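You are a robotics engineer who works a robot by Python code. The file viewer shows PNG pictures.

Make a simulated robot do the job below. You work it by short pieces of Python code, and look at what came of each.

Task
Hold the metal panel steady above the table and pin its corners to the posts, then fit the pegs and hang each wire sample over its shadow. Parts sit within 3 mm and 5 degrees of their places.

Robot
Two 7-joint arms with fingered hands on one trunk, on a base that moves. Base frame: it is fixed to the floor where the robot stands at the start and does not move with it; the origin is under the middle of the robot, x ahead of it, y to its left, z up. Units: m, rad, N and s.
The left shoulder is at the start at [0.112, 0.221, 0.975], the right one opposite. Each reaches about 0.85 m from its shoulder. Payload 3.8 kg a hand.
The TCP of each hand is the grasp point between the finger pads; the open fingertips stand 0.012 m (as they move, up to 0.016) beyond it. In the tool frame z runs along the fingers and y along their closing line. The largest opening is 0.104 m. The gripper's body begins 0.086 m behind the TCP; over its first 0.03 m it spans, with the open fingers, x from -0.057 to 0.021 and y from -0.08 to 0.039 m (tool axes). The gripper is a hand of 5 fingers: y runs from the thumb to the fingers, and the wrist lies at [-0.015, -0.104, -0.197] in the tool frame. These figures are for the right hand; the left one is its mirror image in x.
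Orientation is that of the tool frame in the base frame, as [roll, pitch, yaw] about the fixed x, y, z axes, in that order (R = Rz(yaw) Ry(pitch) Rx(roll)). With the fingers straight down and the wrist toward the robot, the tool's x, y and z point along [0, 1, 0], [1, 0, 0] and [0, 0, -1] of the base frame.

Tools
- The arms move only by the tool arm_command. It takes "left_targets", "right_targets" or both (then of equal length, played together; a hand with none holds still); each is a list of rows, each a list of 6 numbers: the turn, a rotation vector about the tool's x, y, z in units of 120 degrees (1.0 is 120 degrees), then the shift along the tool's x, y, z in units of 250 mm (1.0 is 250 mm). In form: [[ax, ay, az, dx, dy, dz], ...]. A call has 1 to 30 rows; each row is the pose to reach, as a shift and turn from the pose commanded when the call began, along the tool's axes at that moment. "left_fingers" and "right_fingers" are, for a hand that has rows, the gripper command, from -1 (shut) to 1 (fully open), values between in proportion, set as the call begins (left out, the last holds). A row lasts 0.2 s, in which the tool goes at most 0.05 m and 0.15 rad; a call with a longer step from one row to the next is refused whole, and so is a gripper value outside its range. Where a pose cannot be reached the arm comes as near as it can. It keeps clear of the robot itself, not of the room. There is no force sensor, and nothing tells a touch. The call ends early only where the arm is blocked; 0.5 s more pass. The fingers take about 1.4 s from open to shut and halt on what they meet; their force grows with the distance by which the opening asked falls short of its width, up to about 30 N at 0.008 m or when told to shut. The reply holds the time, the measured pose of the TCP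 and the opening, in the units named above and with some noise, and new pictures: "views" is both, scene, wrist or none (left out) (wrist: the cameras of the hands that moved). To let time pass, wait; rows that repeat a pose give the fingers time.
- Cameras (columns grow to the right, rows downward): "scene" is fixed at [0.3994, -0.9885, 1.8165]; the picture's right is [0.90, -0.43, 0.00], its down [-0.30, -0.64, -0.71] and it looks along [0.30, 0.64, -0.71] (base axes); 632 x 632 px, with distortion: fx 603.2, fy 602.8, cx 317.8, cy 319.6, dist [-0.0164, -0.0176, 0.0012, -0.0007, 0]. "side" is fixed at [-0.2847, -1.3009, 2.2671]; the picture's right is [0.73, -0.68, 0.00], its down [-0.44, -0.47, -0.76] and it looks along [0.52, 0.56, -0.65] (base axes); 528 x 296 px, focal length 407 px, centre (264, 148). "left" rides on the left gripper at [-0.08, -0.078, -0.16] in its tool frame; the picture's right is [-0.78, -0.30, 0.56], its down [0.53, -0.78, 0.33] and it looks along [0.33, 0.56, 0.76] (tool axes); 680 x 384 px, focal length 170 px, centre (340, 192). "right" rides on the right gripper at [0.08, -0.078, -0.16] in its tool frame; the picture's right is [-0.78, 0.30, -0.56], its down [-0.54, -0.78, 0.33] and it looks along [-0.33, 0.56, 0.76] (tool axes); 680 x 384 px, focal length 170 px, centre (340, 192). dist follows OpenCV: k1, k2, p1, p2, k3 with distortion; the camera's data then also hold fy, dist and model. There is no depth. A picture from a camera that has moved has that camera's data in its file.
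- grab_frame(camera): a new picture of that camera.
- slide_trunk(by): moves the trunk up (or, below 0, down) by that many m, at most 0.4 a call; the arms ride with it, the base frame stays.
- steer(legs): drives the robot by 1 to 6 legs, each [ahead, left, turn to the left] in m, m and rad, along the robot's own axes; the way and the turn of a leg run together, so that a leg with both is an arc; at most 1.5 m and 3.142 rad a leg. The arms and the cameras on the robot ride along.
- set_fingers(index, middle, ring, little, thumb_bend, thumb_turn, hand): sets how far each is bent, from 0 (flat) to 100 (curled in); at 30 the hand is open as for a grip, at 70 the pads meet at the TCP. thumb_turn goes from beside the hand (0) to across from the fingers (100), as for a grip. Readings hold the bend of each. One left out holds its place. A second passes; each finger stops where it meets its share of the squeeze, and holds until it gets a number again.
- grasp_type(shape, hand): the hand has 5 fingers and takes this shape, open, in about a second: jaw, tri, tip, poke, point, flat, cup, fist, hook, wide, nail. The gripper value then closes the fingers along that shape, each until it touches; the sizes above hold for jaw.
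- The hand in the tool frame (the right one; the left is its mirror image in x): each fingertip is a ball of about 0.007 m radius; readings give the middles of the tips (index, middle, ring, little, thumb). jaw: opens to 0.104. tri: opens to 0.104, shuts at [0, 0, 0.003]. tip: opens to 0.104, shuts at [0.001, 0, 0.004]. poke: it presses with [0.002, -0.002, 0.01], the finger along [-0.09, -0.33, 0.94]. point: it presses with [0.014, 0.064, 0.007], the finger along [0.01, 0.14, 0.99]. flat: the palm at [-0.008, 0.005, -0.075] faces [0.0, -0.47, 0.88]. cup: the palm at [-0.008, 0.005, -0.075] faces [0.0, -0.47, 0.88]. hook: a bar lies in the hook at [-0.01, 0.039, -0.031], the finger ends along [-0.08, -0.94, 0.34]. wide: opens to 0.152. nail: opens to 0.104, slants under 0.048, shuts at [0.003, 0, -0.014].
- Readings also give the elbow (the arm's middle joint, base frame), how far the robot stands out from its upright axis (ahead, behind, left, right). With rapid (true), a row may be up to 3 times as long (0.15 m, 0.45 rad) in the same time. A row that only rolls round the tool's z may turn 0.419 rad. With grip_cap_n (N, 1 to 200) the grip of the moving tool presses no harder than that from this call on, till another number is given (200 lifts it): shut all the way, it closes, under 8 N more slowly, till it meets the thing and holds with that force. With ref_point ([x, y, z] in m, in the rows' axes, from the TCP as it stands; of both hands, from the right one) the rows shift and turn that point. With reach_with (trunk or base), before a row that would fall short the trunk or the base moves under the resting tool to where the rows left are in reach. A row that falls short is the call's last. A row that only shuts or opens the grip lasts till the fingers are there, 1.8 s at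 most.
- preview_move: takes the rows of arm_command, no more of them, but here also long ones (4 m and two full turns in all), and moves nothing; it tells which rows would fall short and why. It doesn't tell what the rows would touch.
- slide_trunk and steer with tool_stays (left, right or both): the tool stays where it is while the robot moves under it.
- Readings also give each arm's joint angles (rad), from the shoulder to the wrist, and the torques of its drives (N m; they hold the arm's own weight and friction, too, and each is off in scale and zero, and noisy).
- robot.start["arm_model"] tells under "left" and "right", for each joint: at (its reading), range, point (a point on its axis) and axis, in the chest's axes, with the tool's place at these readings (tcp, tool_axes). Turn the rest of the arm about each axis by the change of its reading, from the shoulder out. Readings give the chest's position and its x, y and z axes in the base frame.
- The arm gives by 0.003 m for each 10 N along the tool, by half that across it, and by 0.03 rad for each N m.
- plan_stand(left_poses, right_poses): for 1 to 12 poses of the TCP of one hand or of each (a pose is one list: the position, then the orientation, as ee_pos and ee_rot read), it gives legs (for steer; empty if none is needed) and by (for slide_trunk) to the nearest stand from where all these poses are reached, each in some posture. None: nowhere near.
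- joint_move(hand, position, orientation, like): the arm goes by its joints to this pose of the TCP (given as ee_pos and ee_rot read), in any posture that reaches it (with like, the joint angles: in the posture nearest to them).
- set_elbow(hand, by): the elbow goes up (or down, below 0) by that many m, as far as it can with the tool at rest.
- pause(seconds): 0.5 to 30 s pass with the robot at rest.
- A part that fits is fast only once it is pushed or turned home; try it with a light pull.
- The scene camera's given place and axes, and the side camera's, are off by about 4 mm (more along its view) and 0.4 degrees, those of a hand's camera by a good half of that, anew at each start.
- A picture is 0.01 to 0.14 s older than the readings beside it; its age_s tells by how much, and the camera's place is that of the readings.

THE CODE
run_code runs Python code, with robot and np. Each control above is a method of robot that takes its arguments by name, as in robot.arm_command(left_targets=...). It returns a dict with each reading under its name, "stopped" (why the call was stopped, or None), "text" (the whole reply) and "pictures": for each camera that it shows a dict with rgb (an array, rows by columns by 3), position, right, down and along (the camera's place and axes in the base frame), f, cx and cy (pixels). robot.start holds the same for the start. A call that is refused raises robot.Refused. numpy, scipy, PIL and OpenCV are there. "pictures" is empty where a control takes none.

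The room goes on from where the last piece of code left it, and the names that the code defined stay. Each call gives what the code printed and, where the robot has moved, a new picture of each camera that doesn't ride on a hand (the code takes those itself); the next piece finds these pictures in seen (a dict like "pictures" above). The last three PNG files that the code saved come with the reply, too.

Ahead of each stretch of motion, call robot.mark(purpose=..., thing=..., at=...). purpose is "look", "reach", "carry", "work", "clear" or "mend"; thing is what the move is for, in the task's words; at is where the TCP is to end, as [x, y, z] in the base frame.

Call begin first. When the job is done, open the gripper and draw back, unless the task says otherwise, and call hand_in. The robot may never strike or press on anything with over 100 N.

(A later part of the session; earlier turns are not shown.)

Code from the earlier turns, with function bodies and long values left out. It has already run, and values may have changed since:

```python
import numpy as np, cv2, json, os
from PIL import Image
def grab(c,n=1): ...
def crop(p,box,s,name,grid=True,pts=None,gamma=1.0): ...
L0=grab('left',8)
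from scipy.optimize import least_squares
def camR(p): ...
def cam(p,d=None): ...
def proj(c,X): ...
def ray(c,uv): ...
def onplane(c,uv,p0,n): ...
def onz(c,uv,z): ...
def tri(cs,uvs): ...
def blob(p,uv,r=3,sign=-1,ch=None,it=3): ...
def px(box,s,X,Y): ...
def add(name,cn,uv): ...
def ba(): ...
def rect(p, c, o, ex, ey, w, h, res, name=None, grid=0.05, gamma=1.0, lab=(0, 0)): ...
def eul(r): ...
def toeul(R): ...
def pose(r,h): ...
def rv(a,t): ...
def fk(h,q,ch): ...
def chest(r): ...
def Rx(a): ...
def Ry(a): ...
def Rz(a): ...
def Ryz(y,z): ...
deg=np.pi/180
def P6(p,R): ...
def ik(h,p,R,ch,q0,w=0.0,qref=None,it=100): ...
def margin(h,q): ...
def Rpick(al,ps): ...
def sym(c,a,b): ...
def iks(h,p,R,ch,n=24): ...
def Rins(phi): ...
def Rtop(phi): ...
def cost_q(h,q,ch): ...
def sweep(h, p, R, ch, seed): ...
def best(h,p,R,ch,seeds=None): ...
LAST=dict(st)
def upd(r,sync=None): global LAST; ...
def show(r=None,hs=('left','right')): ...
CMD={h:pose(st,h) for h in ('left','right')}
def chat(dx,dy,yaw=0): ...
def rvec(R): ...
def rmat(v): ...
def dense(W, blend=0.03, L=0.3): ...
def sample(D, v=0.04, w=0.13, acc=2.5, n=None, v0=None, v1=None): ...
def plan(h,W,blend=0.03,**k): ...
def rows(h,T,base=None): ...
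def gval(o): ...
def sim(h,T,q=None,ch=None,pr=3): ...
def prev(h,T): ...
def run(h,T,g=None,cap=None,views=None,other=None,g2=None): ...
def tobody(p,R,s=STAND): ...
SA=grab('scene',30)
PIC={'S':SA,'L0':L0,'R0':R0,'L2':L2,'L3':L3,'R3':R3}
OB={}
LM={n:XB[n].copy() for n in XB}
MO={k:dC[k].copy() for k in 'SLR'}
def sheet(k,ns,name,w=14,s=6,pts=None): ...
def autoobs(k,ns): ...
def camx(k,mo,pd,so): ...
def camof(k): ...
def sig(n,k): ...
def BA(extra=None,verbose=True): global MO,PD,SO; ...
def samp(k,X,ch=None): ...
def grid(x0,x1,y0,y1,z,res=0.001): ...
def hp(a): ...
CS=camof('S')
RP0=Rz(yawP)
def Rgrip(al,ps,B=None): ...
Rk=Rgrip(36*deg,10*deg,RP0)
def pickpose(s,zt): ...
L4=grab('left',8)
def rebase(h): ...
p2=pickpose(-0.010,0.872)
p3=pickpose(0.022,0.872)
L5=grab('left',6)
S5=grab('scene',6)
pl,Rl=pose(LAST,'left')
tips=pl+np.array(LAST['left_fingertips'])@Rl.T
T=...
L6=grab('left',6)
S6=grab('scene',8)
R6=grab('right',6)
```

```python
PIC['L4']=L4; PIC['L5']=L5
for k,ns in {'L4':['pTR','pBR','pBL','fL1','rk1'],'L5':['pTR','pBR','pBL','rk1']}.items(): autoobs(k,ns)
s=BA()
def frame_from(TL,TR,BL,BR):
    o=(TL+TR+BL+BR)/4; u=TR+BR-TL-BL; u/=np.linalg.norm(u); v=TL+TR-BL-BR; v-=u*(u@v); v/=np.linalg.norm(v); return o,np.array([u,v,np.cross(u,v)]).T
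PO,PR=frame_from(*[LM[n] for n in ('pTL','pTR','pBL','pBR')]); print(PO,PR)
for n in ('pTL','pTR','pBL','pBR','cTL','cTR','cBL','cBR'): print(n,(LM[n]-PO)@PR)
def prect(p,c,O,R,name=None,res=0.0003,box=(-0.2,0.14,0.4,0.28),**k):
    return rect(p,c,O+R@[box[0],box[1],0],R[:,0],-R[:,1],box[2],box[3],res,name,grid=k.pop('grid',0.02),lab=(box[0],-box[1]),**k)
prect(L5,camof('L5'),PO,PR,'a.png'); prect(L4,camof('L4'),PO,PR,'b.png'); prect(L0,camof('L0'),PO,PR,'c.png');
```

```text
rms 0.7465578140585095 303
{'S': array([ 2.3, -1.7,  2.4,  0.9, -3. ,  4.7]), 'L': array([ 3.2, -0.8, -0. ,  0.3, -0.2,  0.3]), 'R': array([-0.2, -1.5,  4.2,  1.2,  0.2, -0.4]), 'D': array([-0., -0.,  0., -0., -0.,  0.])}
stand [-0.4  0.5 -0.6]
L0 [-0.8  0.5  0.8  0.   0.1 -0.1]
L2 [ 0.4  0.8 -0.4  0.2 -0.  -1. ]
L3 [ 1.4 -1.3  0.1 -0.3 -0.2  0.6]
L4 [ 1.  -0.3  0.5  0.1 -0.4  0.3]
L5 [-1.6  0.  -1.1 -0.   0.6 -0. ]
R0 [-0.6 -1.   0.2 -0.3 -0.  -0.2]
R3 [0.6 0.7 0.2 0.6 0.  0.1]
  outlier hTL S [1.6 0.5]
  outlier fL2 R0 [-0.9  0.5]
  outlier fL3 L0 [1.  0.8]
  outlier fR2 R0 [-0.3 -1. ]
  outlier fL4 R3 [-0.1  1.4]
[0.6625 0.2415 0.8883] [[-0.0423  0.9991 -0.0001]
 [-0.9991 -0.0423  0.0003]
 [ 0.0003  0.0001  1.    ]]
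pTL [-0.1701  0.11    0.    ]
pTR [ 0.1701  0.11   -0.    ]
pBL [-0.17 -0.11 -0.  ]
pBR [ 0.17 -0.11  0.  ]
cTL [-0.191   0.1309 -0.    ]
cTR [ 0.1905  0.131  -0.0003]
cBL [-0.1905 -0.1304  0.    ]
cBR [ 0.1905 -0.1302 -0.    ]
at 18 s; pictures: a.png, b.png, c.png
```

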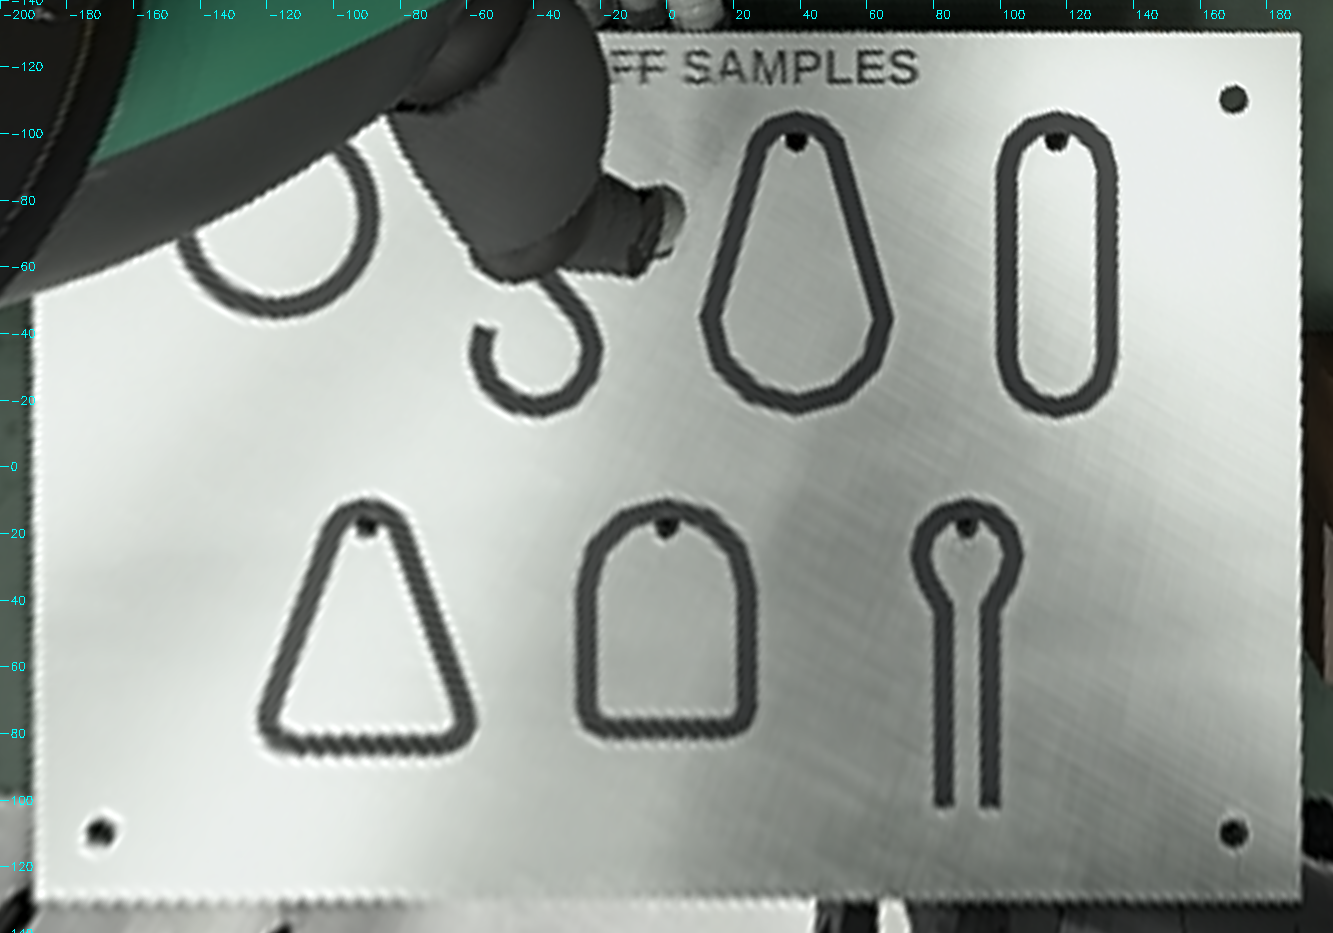

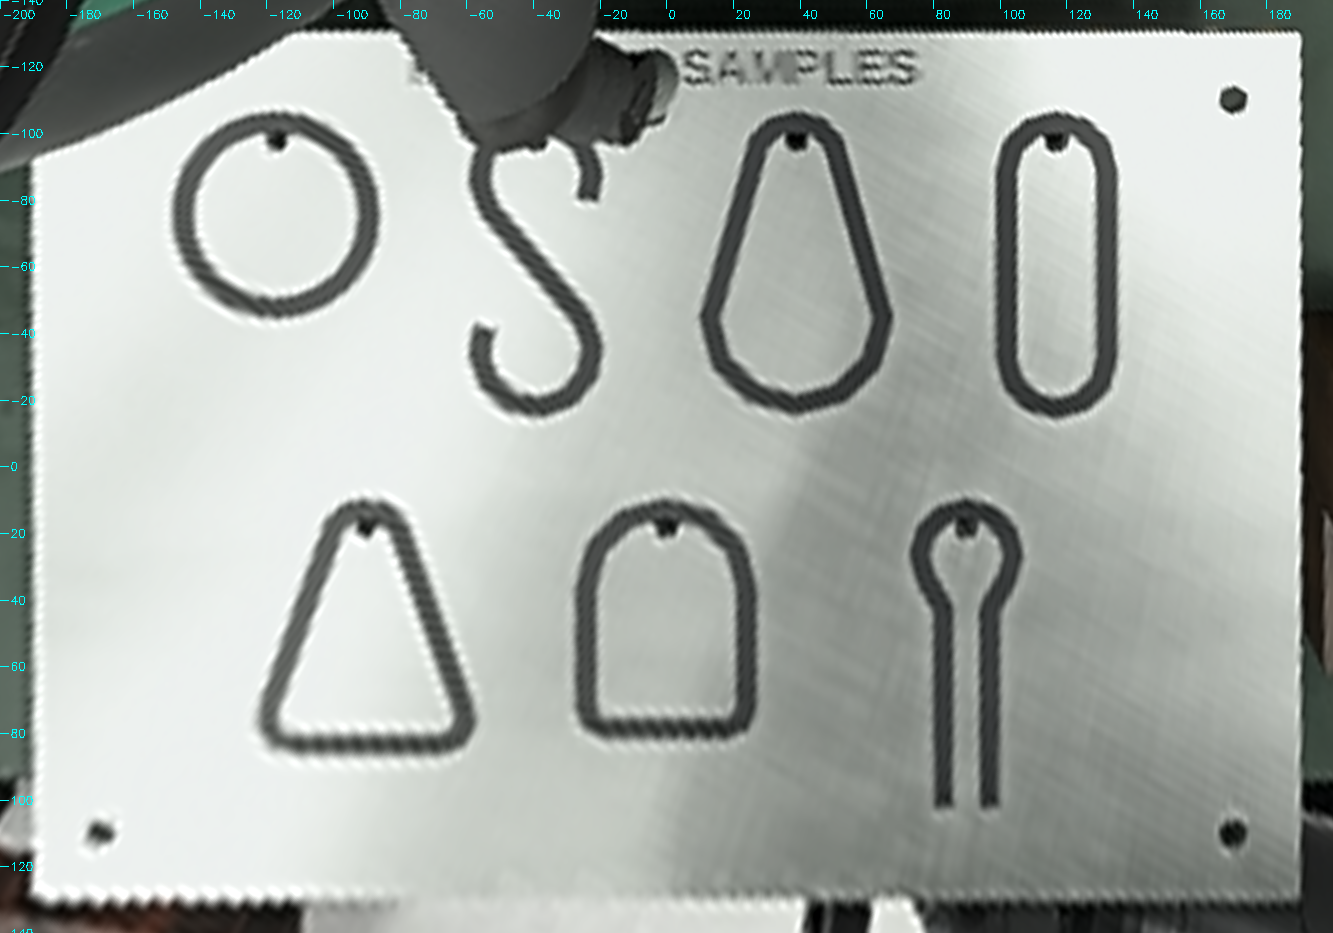

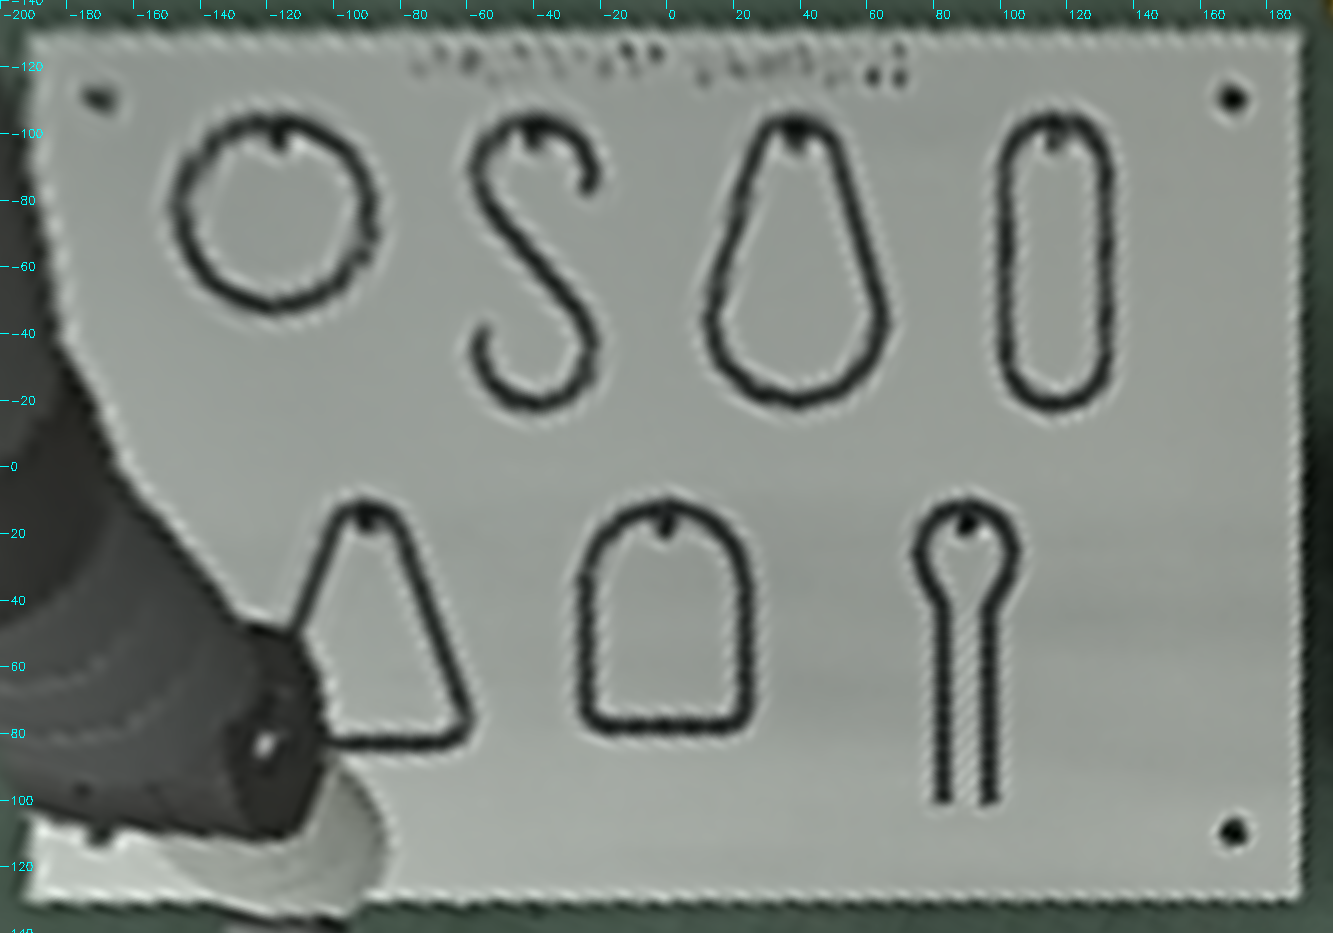

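```python
from scipy.ndimage import map_coordinates, gaussian_filter1d
def arcp(c,r,a0,a1,n=24): a=np.radians(np.linspace(a0,a1,n)); return np.c_[c[0]+r*np.cos(a),c[1]+r*np.sin(a)]
def resamp(P,step,closed):
    if closed: P=np.r_[P,P[:1]]
    s=np.r_[0,np.cumsum(np.linalg.norm(np.diff(P,axis=0),axis=1)+1e-9)]; n=int(round(s[-1]/step)); t=np.linspace(0,s[-1],n+1)
    if closed: t=t[:-1]
    return np.c_[np.interp(t,s,P[:,0]),np.interp(t,s,P[:,1])]
PEG={'ring':(-117,98),'S':(-39,98),'pear':(39,98),'oval':(117,98),'tri':(-90,-17),'D':(0,-17),'cotter':(90,-17)}
SH0={'ring':(arcp((-117,75),28,0,355,72),True),
'S':(np.r_[arcp((-39,87),16,-22,215),arcp((-39,34),16,35,-202)],False),
'pear':(np.r_[arcp((39,91),12,15,165),arcp((39,44),26,180,360)],True),
'oval':(np.r_[arcp((117,88),15,0,180),arcp((117,33),15,180,360)],True),
'tri':(np.r_[arcp((-90,-23),11,20,160),arcp((-114,-77),6.5,160,270),arcp((-66,-77),6.5,270,380)],True),
'D':(np.r_[arcp((0,-36),24,0,180),arcp((-18,-72.5),6,180,270),arcp((18,-72.5),6,270,360)],True),
'cotter':(np.r_[[[97,-101.5],[97,-42]],arcp((90,-26),14,-30,210),[[83,-42],[83,-101.5]]],False)}
def tang(P,closed):
    t=(np.roll(P,-1,0)-np.roll(P,1,0)) if closed else np.gradient(P,axis=0); return t/np.linalg.norm(t,axis=1)[:,None]
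def gray(p): 
    if 'g' not in p: p['g']=p['f32'].mean(2)
    return p['g']
def ridge(g,c,X,N,half,rng_,sign=-1):
    # offset along N (m) of a line of half width `half`; returns offsets, contrast
    st_=0.00025; t=np.arange(-rng_-2.2*half,rng_+2.2*half+1e-9,st_)
    uv=proj(c,X[:,None,:]+t[None,:,None]*N[:,None,:]); ok=(uv[...,0].min(1)>1)&(uv[...,0].max(1)<g.shape[1]-2)&(uv[...,1].min(1)>1)&(uv[...,1].max(1)<g.shape[0]-2)
    pr=map_coordinates(g,[uv[...,1],uv[...,0]],order=1,mode='nearest')*sign
    sm=gaussian_filter1d(pr,half*0.6/st_,axis=1); k=int(round(1.9*half/st_))
    a=sm[:,k:-k]-sm[:,:-2*k]; b=sm[:,k:-k]-sm[:,2*k:]; sc=(a+b)/2; tt=t[k:-k]
    i=np.clip(np.argmax(np.minimum(a,b)*0.5+sc,1),1,len(tt)-2); r=np.arange(len(X))
    for _ in range(6):
        i=np.clip(i+np.where(sc[r,i+1]>sc[r,i],1,np.where(sc[r,i-1]>sc[r,i],-1,0)),1,len(tt)-2)
    y0,y1,y2=sc[r,i-1],sc[r,i],sc[r,i+1]; d=np.clip(0.5*(y0-y2)/(y0-2*y1+y2-1e-9),-1,1)
    con=np.minimum(a,b)[r,i]; sym_=con/(np.maximum(a,b)[r,i]+1e-6)
    return tt[i]+d*st_,np.where(ok&(i>1)&(i<len(tt)-2)&(sym_>0.6),con,0)
SH={}
for n,(P,cl) in SH0.items():
    P=resamp(P,2.0,cl)/1000
    for it in range(2):
        t=tang(P,cl); N=np.c_[-t[:,1],t[:,0]]; num=np.zeros(len(P)); den=np.zeros(len(P))+1e-3
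        for k,w in (('L4',1),('L5',1),('L3',.5),('L0',.3),('S',.3),('L2',1)):
            o,con=ridge(gray(PIC[k]),camof(k),PO+np.c_[P,0*P[:,0]]@PR.T,np.c_[N,0*P[:,0]]@PR.T,0.003,0.002)
            ww=w*(con>25)*(np.linalg.norm(P*1000-PEG[n],axis=1)>6.5); num+=ww*o; den+=ww
        md='wrap' if cl else 'nearest'; o=gaussian_filter1d(num,1.2,mode=md)/gaussian_filter1d(den,1.2,mode=md); P=P+N*o[:,None]
    SH[n]=(P,cl); print(n,np.round(P.min(0)*1e3,1),np.round(P.max(0)*1e3,1))
im=prect(L4,camof('L4'),PO,PR)
for n,(P,cl) in SH.items():
    for q in P: cv2.circle(im,(int((q[0]+.2)/.0003),int((.14-q[1])/.0003)),2,(255,0,0),-1)
Image.fromarray(im).save('a.png')
def panel_obs(p,c,O,R,rng_,names=None,thr=15):
    Q=[];U=[];NN=[]
    for n in (names or SH):
        P,cl=SH[n]; t=tang(P,cl); N=np.c_[-t[:,1],t[:,0],0*t[:,0]]; P3=np.c_[P,0*P[:,0]]
        X=O+P3@R.T; o,con=ridge(gray(p),c,X,N@R.T,0.003,rng_)
        good=(con>max(thr,0.45*np.percentile(con,80)))&(np.linalg.norm(P*1000-PEG[n],axis=1)>7)
        uv=proj(c,X+o[:,None]*(N@R.T)); tv=proj(c,X+0.001*np.c_[t,0*t[:,0]]@R.T)-proj(c,X); nv=np.c_[-tv[:,1],tv[:,0]]; nv/=np.linalg.norm(nv,axis=1)[:,None]
        Q.append(P3[good]);U.append(uv[good]);NN.append(nv[good])
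    return np.concatenate(Q),np.concatenate(U),np.concatenate(NN)
def fit_panel(views,O,R,pts=None,rngs=(0.005,0.003,0.002),verbose=True):
    # views: (picture, camera); pts: (camera, panel point, pixel)
    for rg in rngs:
        ob=[(c,)+panel_obs(p,c,O,R,rg) for p,c in views]
        def f(x):
            RR=rmat(x[3:])@R; r=[np.sum((proj(c,O+x[:3]+Q@RR.T)-U)*N,1)/0.4 for c,Q,U,N in ob]
            if pts: r+=[(proj(c,O+x[:3]+RR@np.array(q))-uv)/0.15 for c,q,uv in pts]
            return np.concatenate(r)
        s=least_squares(f,np.zeros(6),loss='cauchy',x_scale=0.001); O=O+s.x[:3]; R=rmat(s.x[3:])@R
    if verbose: print('panel fit n',[len(o[1]) for o in ob],'median res px',np.round(np.median(np.abs(s.fun))*0.4,2))
    return O,R
def pnp(pts,O,R):
    f=lambda x: np.concatenate([proj(c,O+x[:3]+rmat(x[3:])@R@np.array(q))-uv for c,q,uv in pts])
    s=least_squares(f,np.zeros(6)); print('pnp res',np.round(s.fun,1)); return O+s.x[:3],rmat(s.x[3:])@R
HO={'TL':np.array([-.17,.11,0]),'TR':np.array([.17,.11,0]),'BL':np.array([-.17,-.11,0]),'BR':np.array([.17,-.11,0])}
CS=camof('S'); c6=cam(L6,MO['L'])
pts=[(CS,HO['TL'],px((120,130),5.5,502,224)),(CS,HO['BL'],px((120,130),5.5,127,483)),(CS,HO['BR'],px((120,130),5.5,302,913)),(c6,HO['TR'],px((200,60),3,886,220)),(c6,HO['BR'],px((200,60),3,839,517)),(c6,HO['BL'],px((200,60),3,363,721))]
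O6,R6p=pnp(pts,PO,PR); O6,R6p=fit_panel([(L6,c6),(S6,CS)],O6,R6p,pts)
pl,Rl=pose(LAST,'left')
def pinfo(O,R):
    pl,Rl=pose(LAST,'left'); print('O',O,'\n',R); print('tilt',np.degrees(np.arcsin(R[2,1])),'TCP in panel',(pl-O)@R,'\ntool axes in panel\n',R.T@Rl); print('bottom corners',O+R@[-.19,-.13,0],O+R@[.19,-.13,0]); print('tips in panel\n',(pl+np.array(LAST['left_fingertips'])@Rl.T-O)@R)
pinfo(O6,R6p); prect(L6,c6,O6,R6p,'b.png',res=0.0005);
```

```text
ring [-145.2   47.6] [-89.5 103.3]
S [-55.9  18.2] [-22.5 103.2]
pear [13.2 19. ] [ 64.7 104. ]
oval [101.9  18. ] [132.1 103.3]
tri [-119.6  -83.5] [-60.5 -12.4]
D [-24.2 -78.5] [ 24.1 -13.3]
cotter [  76.3 -101.5] [103.7 -12.3]
pnp res [-0.   0.2 -0.  -0.1  0.  -0.   0.   0.1  0.  -0.1 -0.1  0. ]
panel fit n [578, 224] median res px 0.05
O [0.6479 0.2428 0.9306] 
 [[-0.0281  0.909  -0.4159]
 [-0.9996 -0.0235  0.016 ]
 [ 0.0048  0.4162  0.9093]]
tilt 24.59410129974871 TCP in panel [0.0015 0.0998 0.0034] 
tool axes in panel
 [[-0.988   0.0123  0.1543]
 [-0.1483  0.2109 -0.9662]
 [-0.0444 -0.9774 -0.2065]]
bottom corners [0.5351 0.4358 0.8755] [0.5244 0.056  0.8774]
tips in panel
 [[ 0.0069  0.1011 -0.0063]
 [-0.013   0.0941 -0.006 ]
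 [-0.0263  0.097  -0.0055]
 [-0.0419  0.1088 -0.0089]
 [ 0.0014  0.0981  0.0063]]
at 18 s; pictures: a.png, b.png
```

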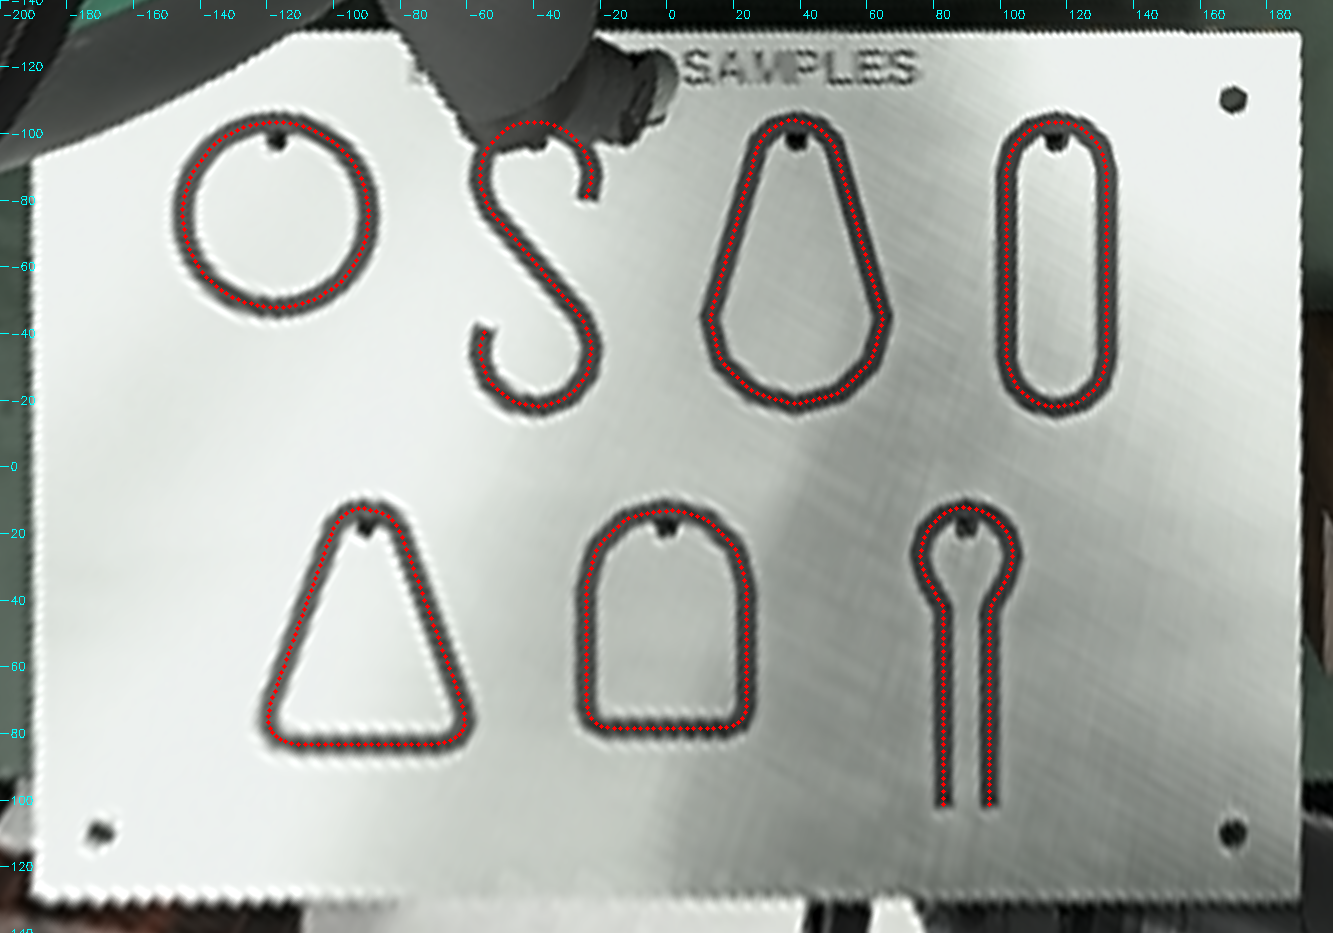

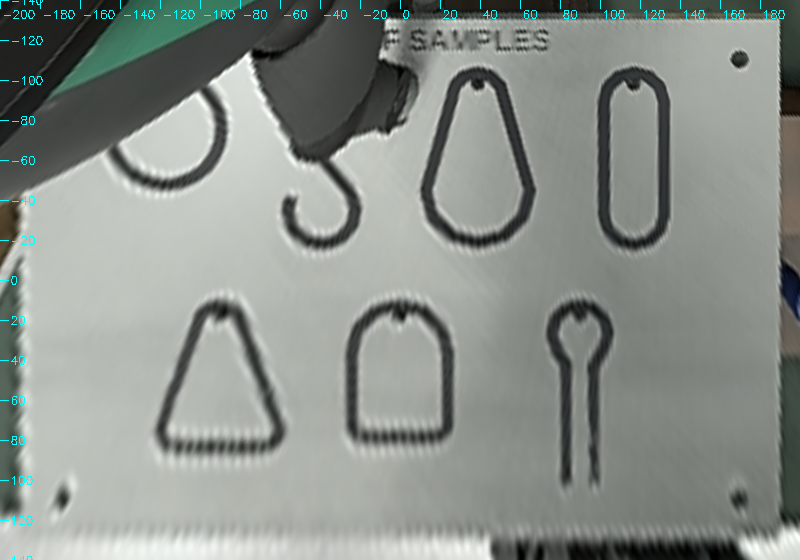

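```python
W=[([0.715,0.236,1.03],Rgrip(44*deg,10*deg)),([0.712,0.232,1.085],Rgrip(58*deg,10*deg)),([0.728,0.225,1.13],Rgrip(72*deg,10*deg)),([0.765,0.205,1.18],Rgrip(80*deg,10*deg))]
T=plan('left',W,blend=0.03,v=0.016,w=0.07); print(len(T)); sim('left',T,pr=3); r=prev('left',T)
```

```text
18
2 [0.729 0.237 1.   ] [ 1.1   1.37 -1.23  1.85  1.7  -1.5   0.92] m 0.50 dq 0.07 e 0.0000 elbow [0.58 0.51 1.25]
5 [0.715 0.235 1.042] [ 1.15  1.49 -1.18  2.05  1.67 -1.48  1.01] m 0.46 dq 0.07 e 0.0000 elbow [0.55 0.53 1.27]
8 [0.714 0.232 1.086] [ 1.22  1.59 -1.11  2.22  1.62 -1.46  1.08] m 0.30 dq 0.05 e 0.0000 elbow [0.53 0.54 1.28]
11 [0.727 0.225 1.124] [ 1.28  1.63 -1.05  2.31  1.54 -1.44  1.13] m 0.20 dq 0.03 e 0.0000 elbow [0.52 0.55 1.29]
14 [0.75  0.213 1.16 ] [ 1.34  1.56 -0.99  2.29  1.47 -1.48  1.16] m 0.22 dq 0.03 e 0.0000 elbow [0.54 0.54 1.29]
17 [0.765 0.205 1.18 ] [ 1.37  1.51 -0.96  2.26  1.44 -1.52  1.16] m 0.26 dq 0.01 e 0.0000 elbow [0.55 0.53 1.28]
every row is in reach
left fingertips at the last pose, as now bent (base frame): [[0.77, 0.197, 1.178], [0.768, 0.217, 1.171], [0.769, 0.231, 1.174], [0.777, 0.247, 1.183], [0.758, 0.204, 1.179]]
at 18 s; pictures: scene, side
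```

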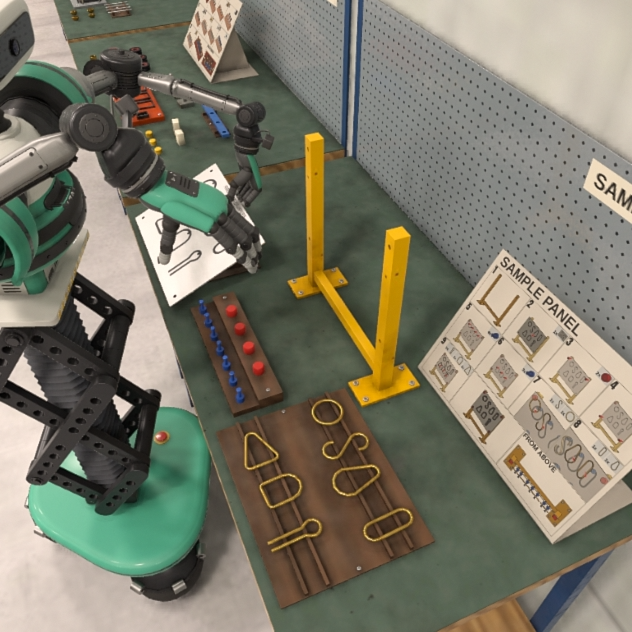

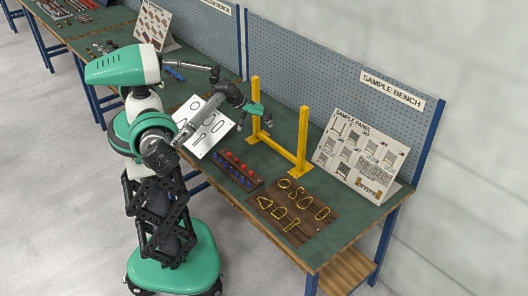

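```python
run('left',T); show(hs=['left']); print(LAST['left_fingertips'])
L7=grab('left',6); L7['st']=LAST; S7=grab('scene',8); R7=grab('right',6)
crop(L7,(0,0,680,384),2,'a.png',gamma=0.8); crop(S7,(160,80,350,320),4.5,'b.png',gamma=0.8); crop(R7,(0,0,340,300),3,'c.png',gamma=0.8);
```

```text
left [0.7604 0.2034 1.1804] [-2.967  0.167  1.557] open 0.0031  dev mm [-4.6 -1.6  0.4] mrad [ 5. -3. -6.]
   q [1.319, 1.511, -0.909, 2.276, 1.44, -1.527, 1.166] tau [9.59, 2.12, 9.23, -1.04, -0.73, 1.1, 0.17] bend [68.0, 70.0, 72.0, 71.0, 74.0, 100.0]
t 23.0 base [0.2955, 0.084, -0.395] chest [0.2767, 0.0931, 1.2799] [0.9243, -0.3804, -0.0318]
[[-0.0054, 0.0113, 0.004], [0.0105, 0.0054, 0.0034], [0.0268, 0.001, -0.0019], [0.042, 0.0091, -0.0135], [-0.0027, -0.0035, 0.0021]]
at 23 s; pictures: scene, side, a.png, b.png, c.png
```

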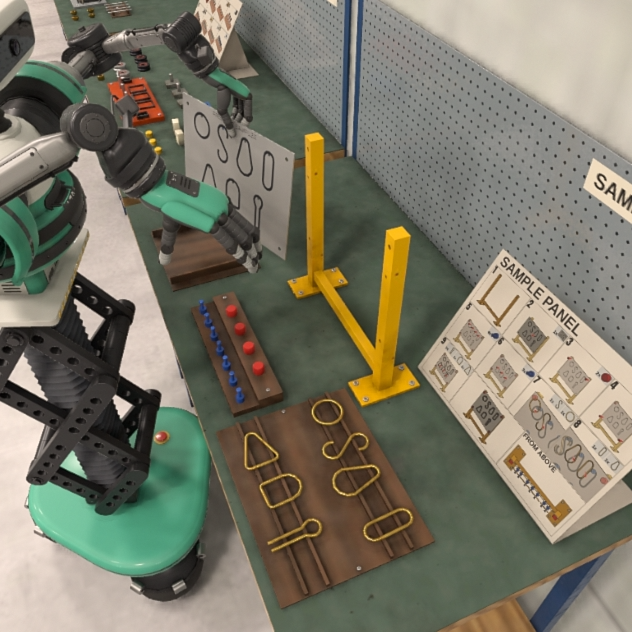

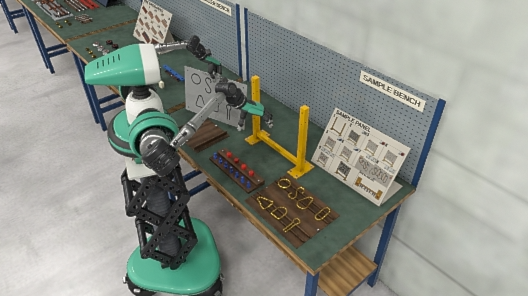

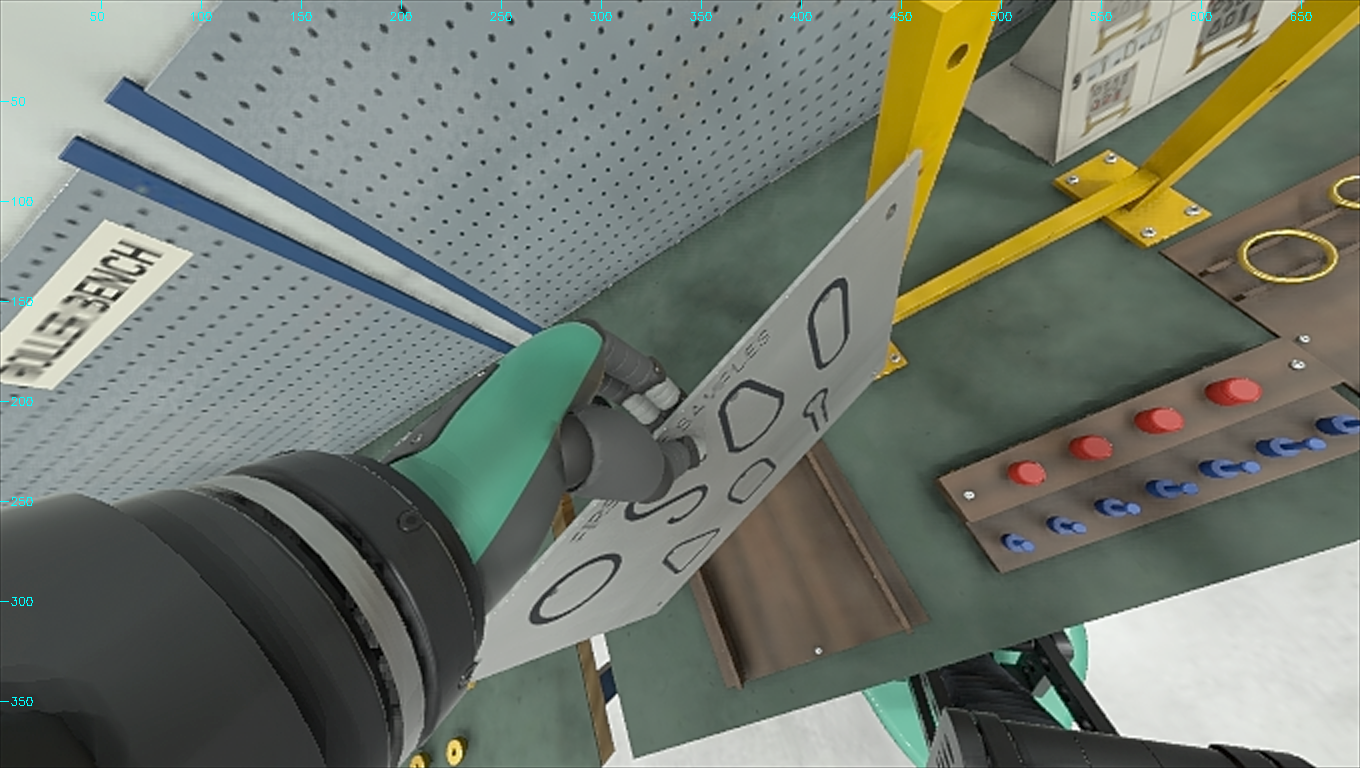

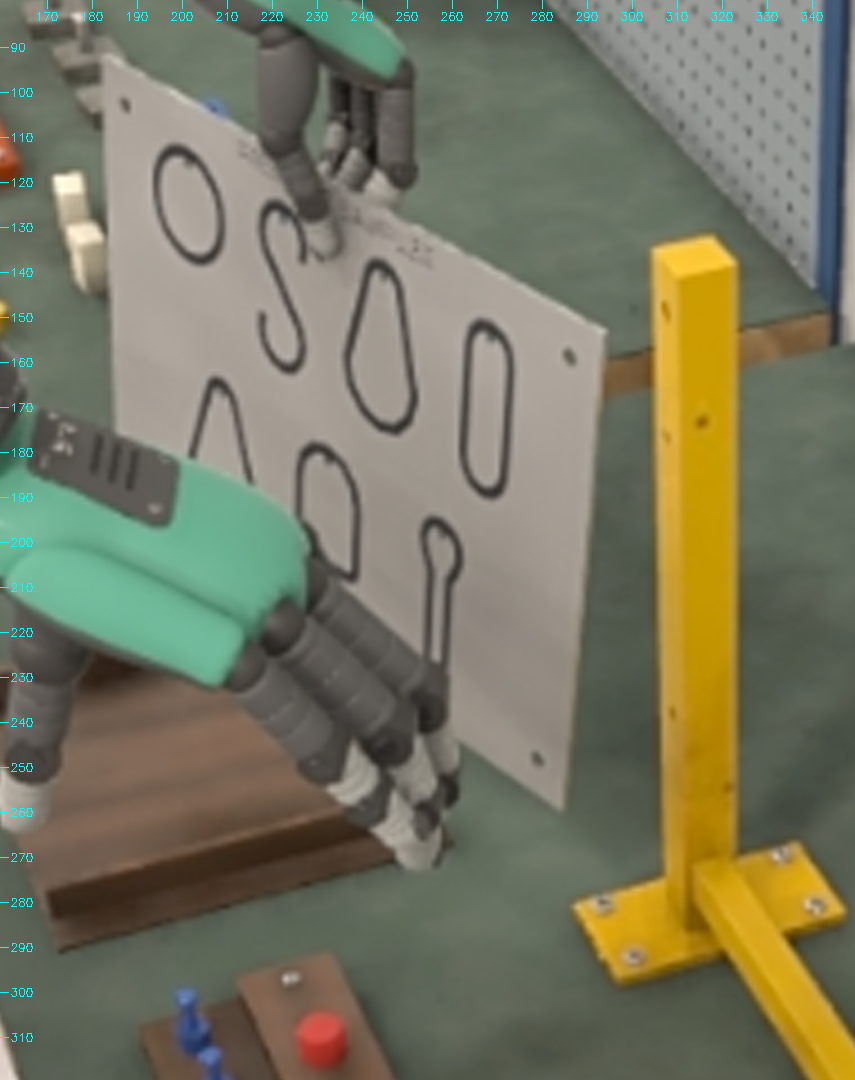

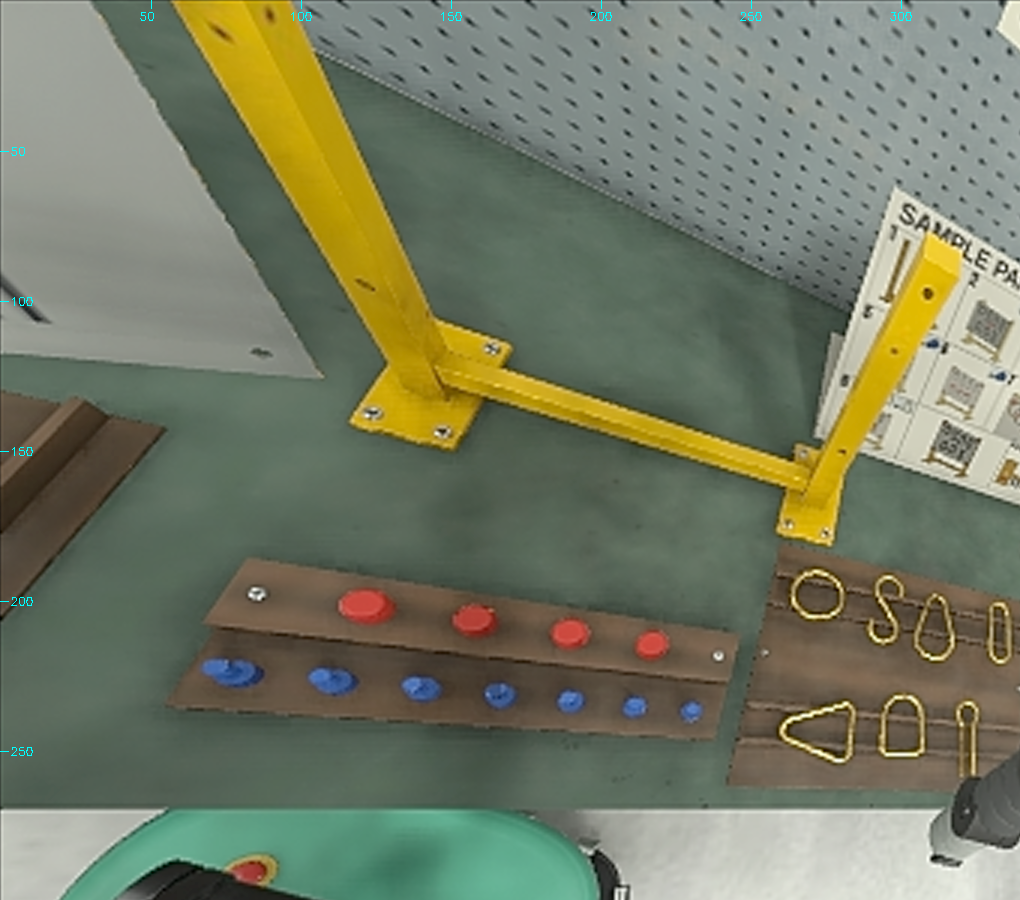

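```python
PIC['L7']=L7; PIC['R7']=R7
A={'L7':['hTL','hBR','fR1','fR2','fR3','fR4','rk1','rk2','tr1'],'R7':['fL1','fL2','fL4','fR1','fR2','rk1','rk2','tr1','hBL','hTR','hBR','mR']}
for k,ns in A.items(): autoobs(k,ns)
del OB[('hTL','S')]
s=BA(); CS=camof('S')
Image.fromarray(np.vstack([sheet(k,ns,None) for k,ns in A.items()])).save('a.png')
for n in ['hTL','hTR','hBL','hBR']: print(n,LM[n])
c7=camof('L7')
pts=[(CS,HO['TL'],blob(S7,px((160,80),4.5,125,104),2.5)),(CS,HO['TR'],blob(S7,px((160,80),4.5,570,356),2.5)),(CS,HO['BR'],blob(S7,px((160,80),4.5,538,759),2.5)),(c7,HO['TR'],px((0,0),2,891,210)),(c7,HO['BL'],px((0,0),2,659,603)),(camof('R7'),HO['BR'],px((0,0),3,261,352))]
O7,R7p=pnp(pts,np.array([0.76,0.2,1.08]),Rz(0.3)@np.array([[0,0,-1],[-1,0,0],[0,1,0.]])); O7,R7p=fit_panel([(L7,c7),(S7,CS)],O7,R7p,pts[:3])
pinfo(O7,R7p)
```

```text
rms 1.807574670086127 355
{'S': array([ 3.6, -0.3,  1.5, -0.8, -1.6,  4.3]), 'L': array([ 3.3, -1.2, -1. ,  0.1, -0. , -0. ]), 'R': array([ 0.1, -3.2,  4.5,  1.9, -0.2, -0.1]), 'D': array([ 0.,  0.,  0., -0., -0.,  0.])}
stand [-0.4  0.5 -1.2]
L0 [-0.6  0.   1.6  0.   0.1 -0. ]
L2 [ 0.4  0.9 -0.3  0.2 -0.1 -0.9]
L3 [ 1.7 -1.2  0.2 -0.3 -0.2  0.5]
L4 [ 1.2 -0.3  0.7  0.1 -0.5  0.2]
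L5 [-1.4  0.  -0.8 -0.   0.5 -0. ]
L7 [-0.5  0.3 -1.4 -0.   0.1  0. ]
R0 [-0.8 -0.5 -0.1 -0.4  0.  -0.1]
R3 [-0.2  0.9  0.4  0.5  0.3  0.6]
R7 [ 1.2 -0.6  0.2  0.1 -0.3 -0.4]
  outlier fL2 R0 [-0.9  0.5]
  outlier fL3 L0 [0.9 0.8]
  outlier fR2 R0 [-0.2 -1.1]
  outlier fL4 R3 [-0.1  1.2]
  outlier fR2 R3 [-0.1 -0.7]
  outlier hBR L7 [-7.4 -2.8]
hTL [ 0.8479 -0.0014  1.2204]
hTR [ 0.8335 -0.341   1.2203]
hBL [ 0.8479 -0.0014  1.0005]
hBR [ 0.8335 -0.3411  1.0006]
pnp res [-0.2 -0.2  0.1 -0.1  0.2 -0.2  0.   0.   0.1 -0.2 -0.1  0.4]
panel fit n [601, 565] median res px 0.06
O [0.7494 0.2011 1.0773] 
 [[ 0.3265  0.1299 -0.9362]
 [-0.9449  0.019  -0.3269]
 [-0.0247  0.9914  0.1289]]
tilt 82.4585112629692 TCP in panel [-0.0011  0.1037  0.0022] 
tool axes in panel
 [[-0.9231  0.3658  0.1189]
 [-0.1443 -0.0428 -0.9886]
 [-0.3565 -0.9297  0.0923]]
bottom corners [0.6705 0.3782 0.9531] [0.7946 0.0191 0.9437]
tips in panel
 [[ 0.0085  0.1001 -0.006 ]
 [-0.0084  0.0986 -0.0062]
 [-0.0257  0.1017 -0.0084]
 [-0.0382  0.1106 -0.0224]
 [ 0.0003  0.1022  0.0067]]
at 23 s; pictures: a.png
```

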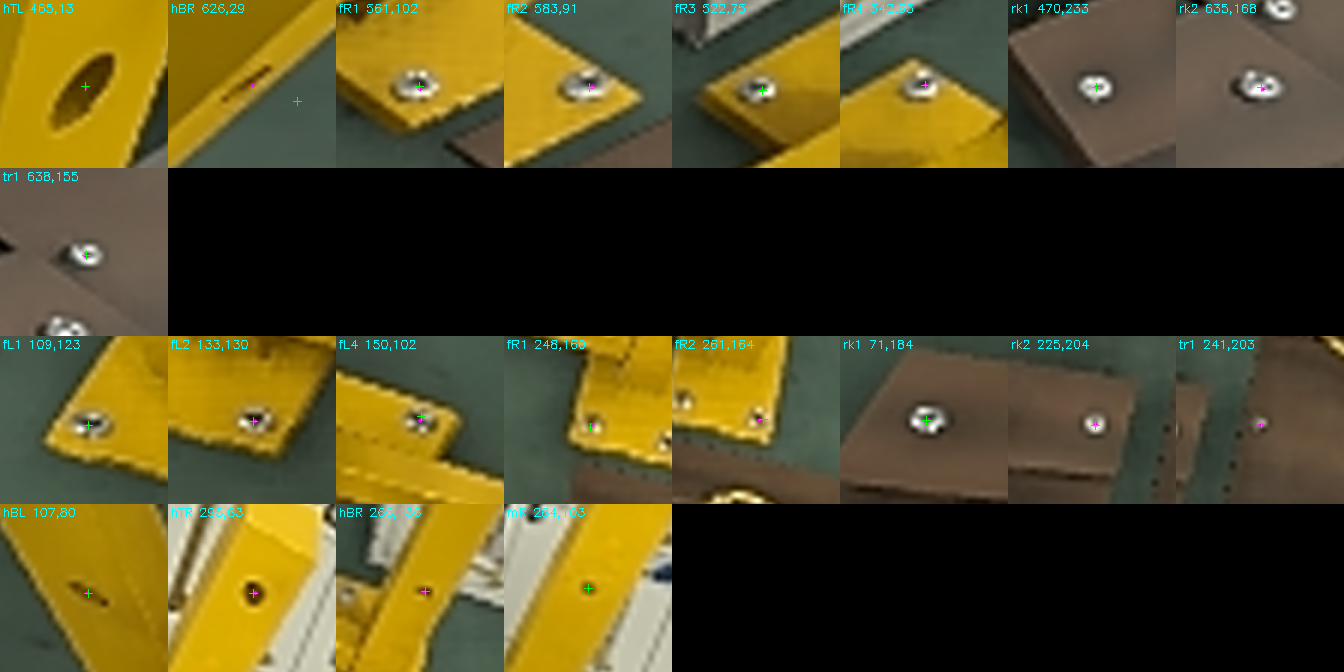

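```python
def RW():
    u=LM['hTR']+LM['hBR']-LM['hTL']-LM['hBL']; u[2]=0; u/=np.linalg.norm(u); v=np.array([0,0,1.]); return np.array([u,v,np.cross(u,v)]).T
def holefit(p,c,X,R,rad,ch=(1,0,0),srch=0.003):
    # centre of a dark round hole in the plane R[:,:2] through X, by its rim
    g=p['f32']@np.array(ch,float); a=np.linspace(0,2*np.pi,48,endpoint=False); d=np.c_[np.cos(a),np.sin(a)]@R[:,:2].T
    def sc(o):
        X0=X+R[:,:2]@o; uv=proj(c,X0+rad*d); ctr=proj(c,X0); tv=np.roll(uv,-1,0)-np.roll(uv,1,0); nv=np.c_[tv[:,1],-tv[:,0]]; nv/=np.linalg.norm(nv,axis=1)[:,None]; nv*=np.sign(np.sum(nv*(uv-ctr)))
        w=np.linalg.norm(tv,axis=1); f=lambda q: map_coordinates(g,[q[:,1],q[:,0]],order=3,prefilter=False,mode='nearest')
        df=f(uv+0.7*nv)-f(uv-0.7*nv); return np.sum(w*np.sign(df)*np.sqrt(np.abs(df)))/w.sum()
    G=[np.array([a_,b_]) for a_ in np.arange(-srch,srch+1e-9,0.0005) for b_ in np.arange(-srch,srch+1e-9,0.0005)]
    o=max(G,key=sc)
    from scipy.optimize import minimize
    o=minimize(lambda o:-sc(o/1000),o*1000,method='Nelder-Mead',options=dict(xatol=0.01,initial_simplex=o*1000+np.array([[0,0],[.3,0],[0,.3]]))).x/1000
    return X+R[:,:2]@o,sc(o)
for k,n in [('L7','hTL')]:
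    for rad in (0.0035,0.004,0.00425,0.0045,0.005): print(rad,holefit(PIC[k],camof(k),LM[n],RW(),rad))
for rad in (0.0035,0.004,0.00425,0.0045,0.005): print('panel',rad,holefit(L5,camof('L5'),LM['pTR'],PR,rad))
tl=[]
for k,n in [('L7','hTL'),('L0','hTL'),('R0','hTL'),('S','hTL'),('S','hTR'),('R7','hTR'),('R3','hTR'),('S','hBL'),('S','hBR'),('L0','hBR')]:
    W_=RW(); im=rect(PIC[k],camof(k),LM[n]+W_@[-0.02,0.03,0],W_[:,0],-W_[:,1],0.04,0.05,0.00015,None,grid=None)
    cv2.circle(im,(133,200),28,(255,0,255),1); cv2.putText(im,k+' '+n,(3,14),0,.5,(0,255,255),1); tl.append(im)
Image.fromarray(np.vstack([np.hstack(tl[:5]),np.hstack(tl[5:])])).save('a.png')
im=np.hstack([crop(L6,(480,90,530,140),14,None,pts=proj(c6,[O6+R6p@[u,0.13,n] for u in (0.19,0.18,0.17) for n in (0,-0.003)])),crop(L7,(425,65,475,115),14,None,pts=proj(camof('L7'),[O7+R7p@[u,0.13,n] for u in (0.19,0.18,0.17) for n in (0,-0.003)]))]); Image.fromarray(im).save('b.png')
```

```text
0.0035 (array([ 0.8479, -0.0015,  1.2206]), np.float64(7.723543420513392))
0.004 (array([ 0.8479, -0.0011,  1.2202]), np.float64(8.435887889111514))
0.00425 (array([ 0.848 , -0.001 ,  1.2201]), np.float64(8.591958684095461))
0.0045 (array([ 0.848 , -0.0009,  1.22  ]), np.float64(8.463059173378351))
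0.005 (array([ 0.848 , -0.0008,  1.2199]), np.float64(7.228642635115052))
panel 0.0035 (array([0.7655, 0.067 , 0.8885]), np.float64(9.220595288549436))
panel 0.004 (array([0.7655, 0.067 , 0.8885]), np.float64(11.498124822881893))
panel 0.00425 (array([0.7655, 0.067 , 0.8885]), np.float64(11.695021171395911))
panel 0.0045 (array([0.7654, 0.067 , 0.8885]), np.float64(11.208475696320216))
panel 0.005 (array([0.7653, 0.067 , 0.8885]), np.float64(8.522788778948877))
at 23 s; pictures: a.png, b.png
```

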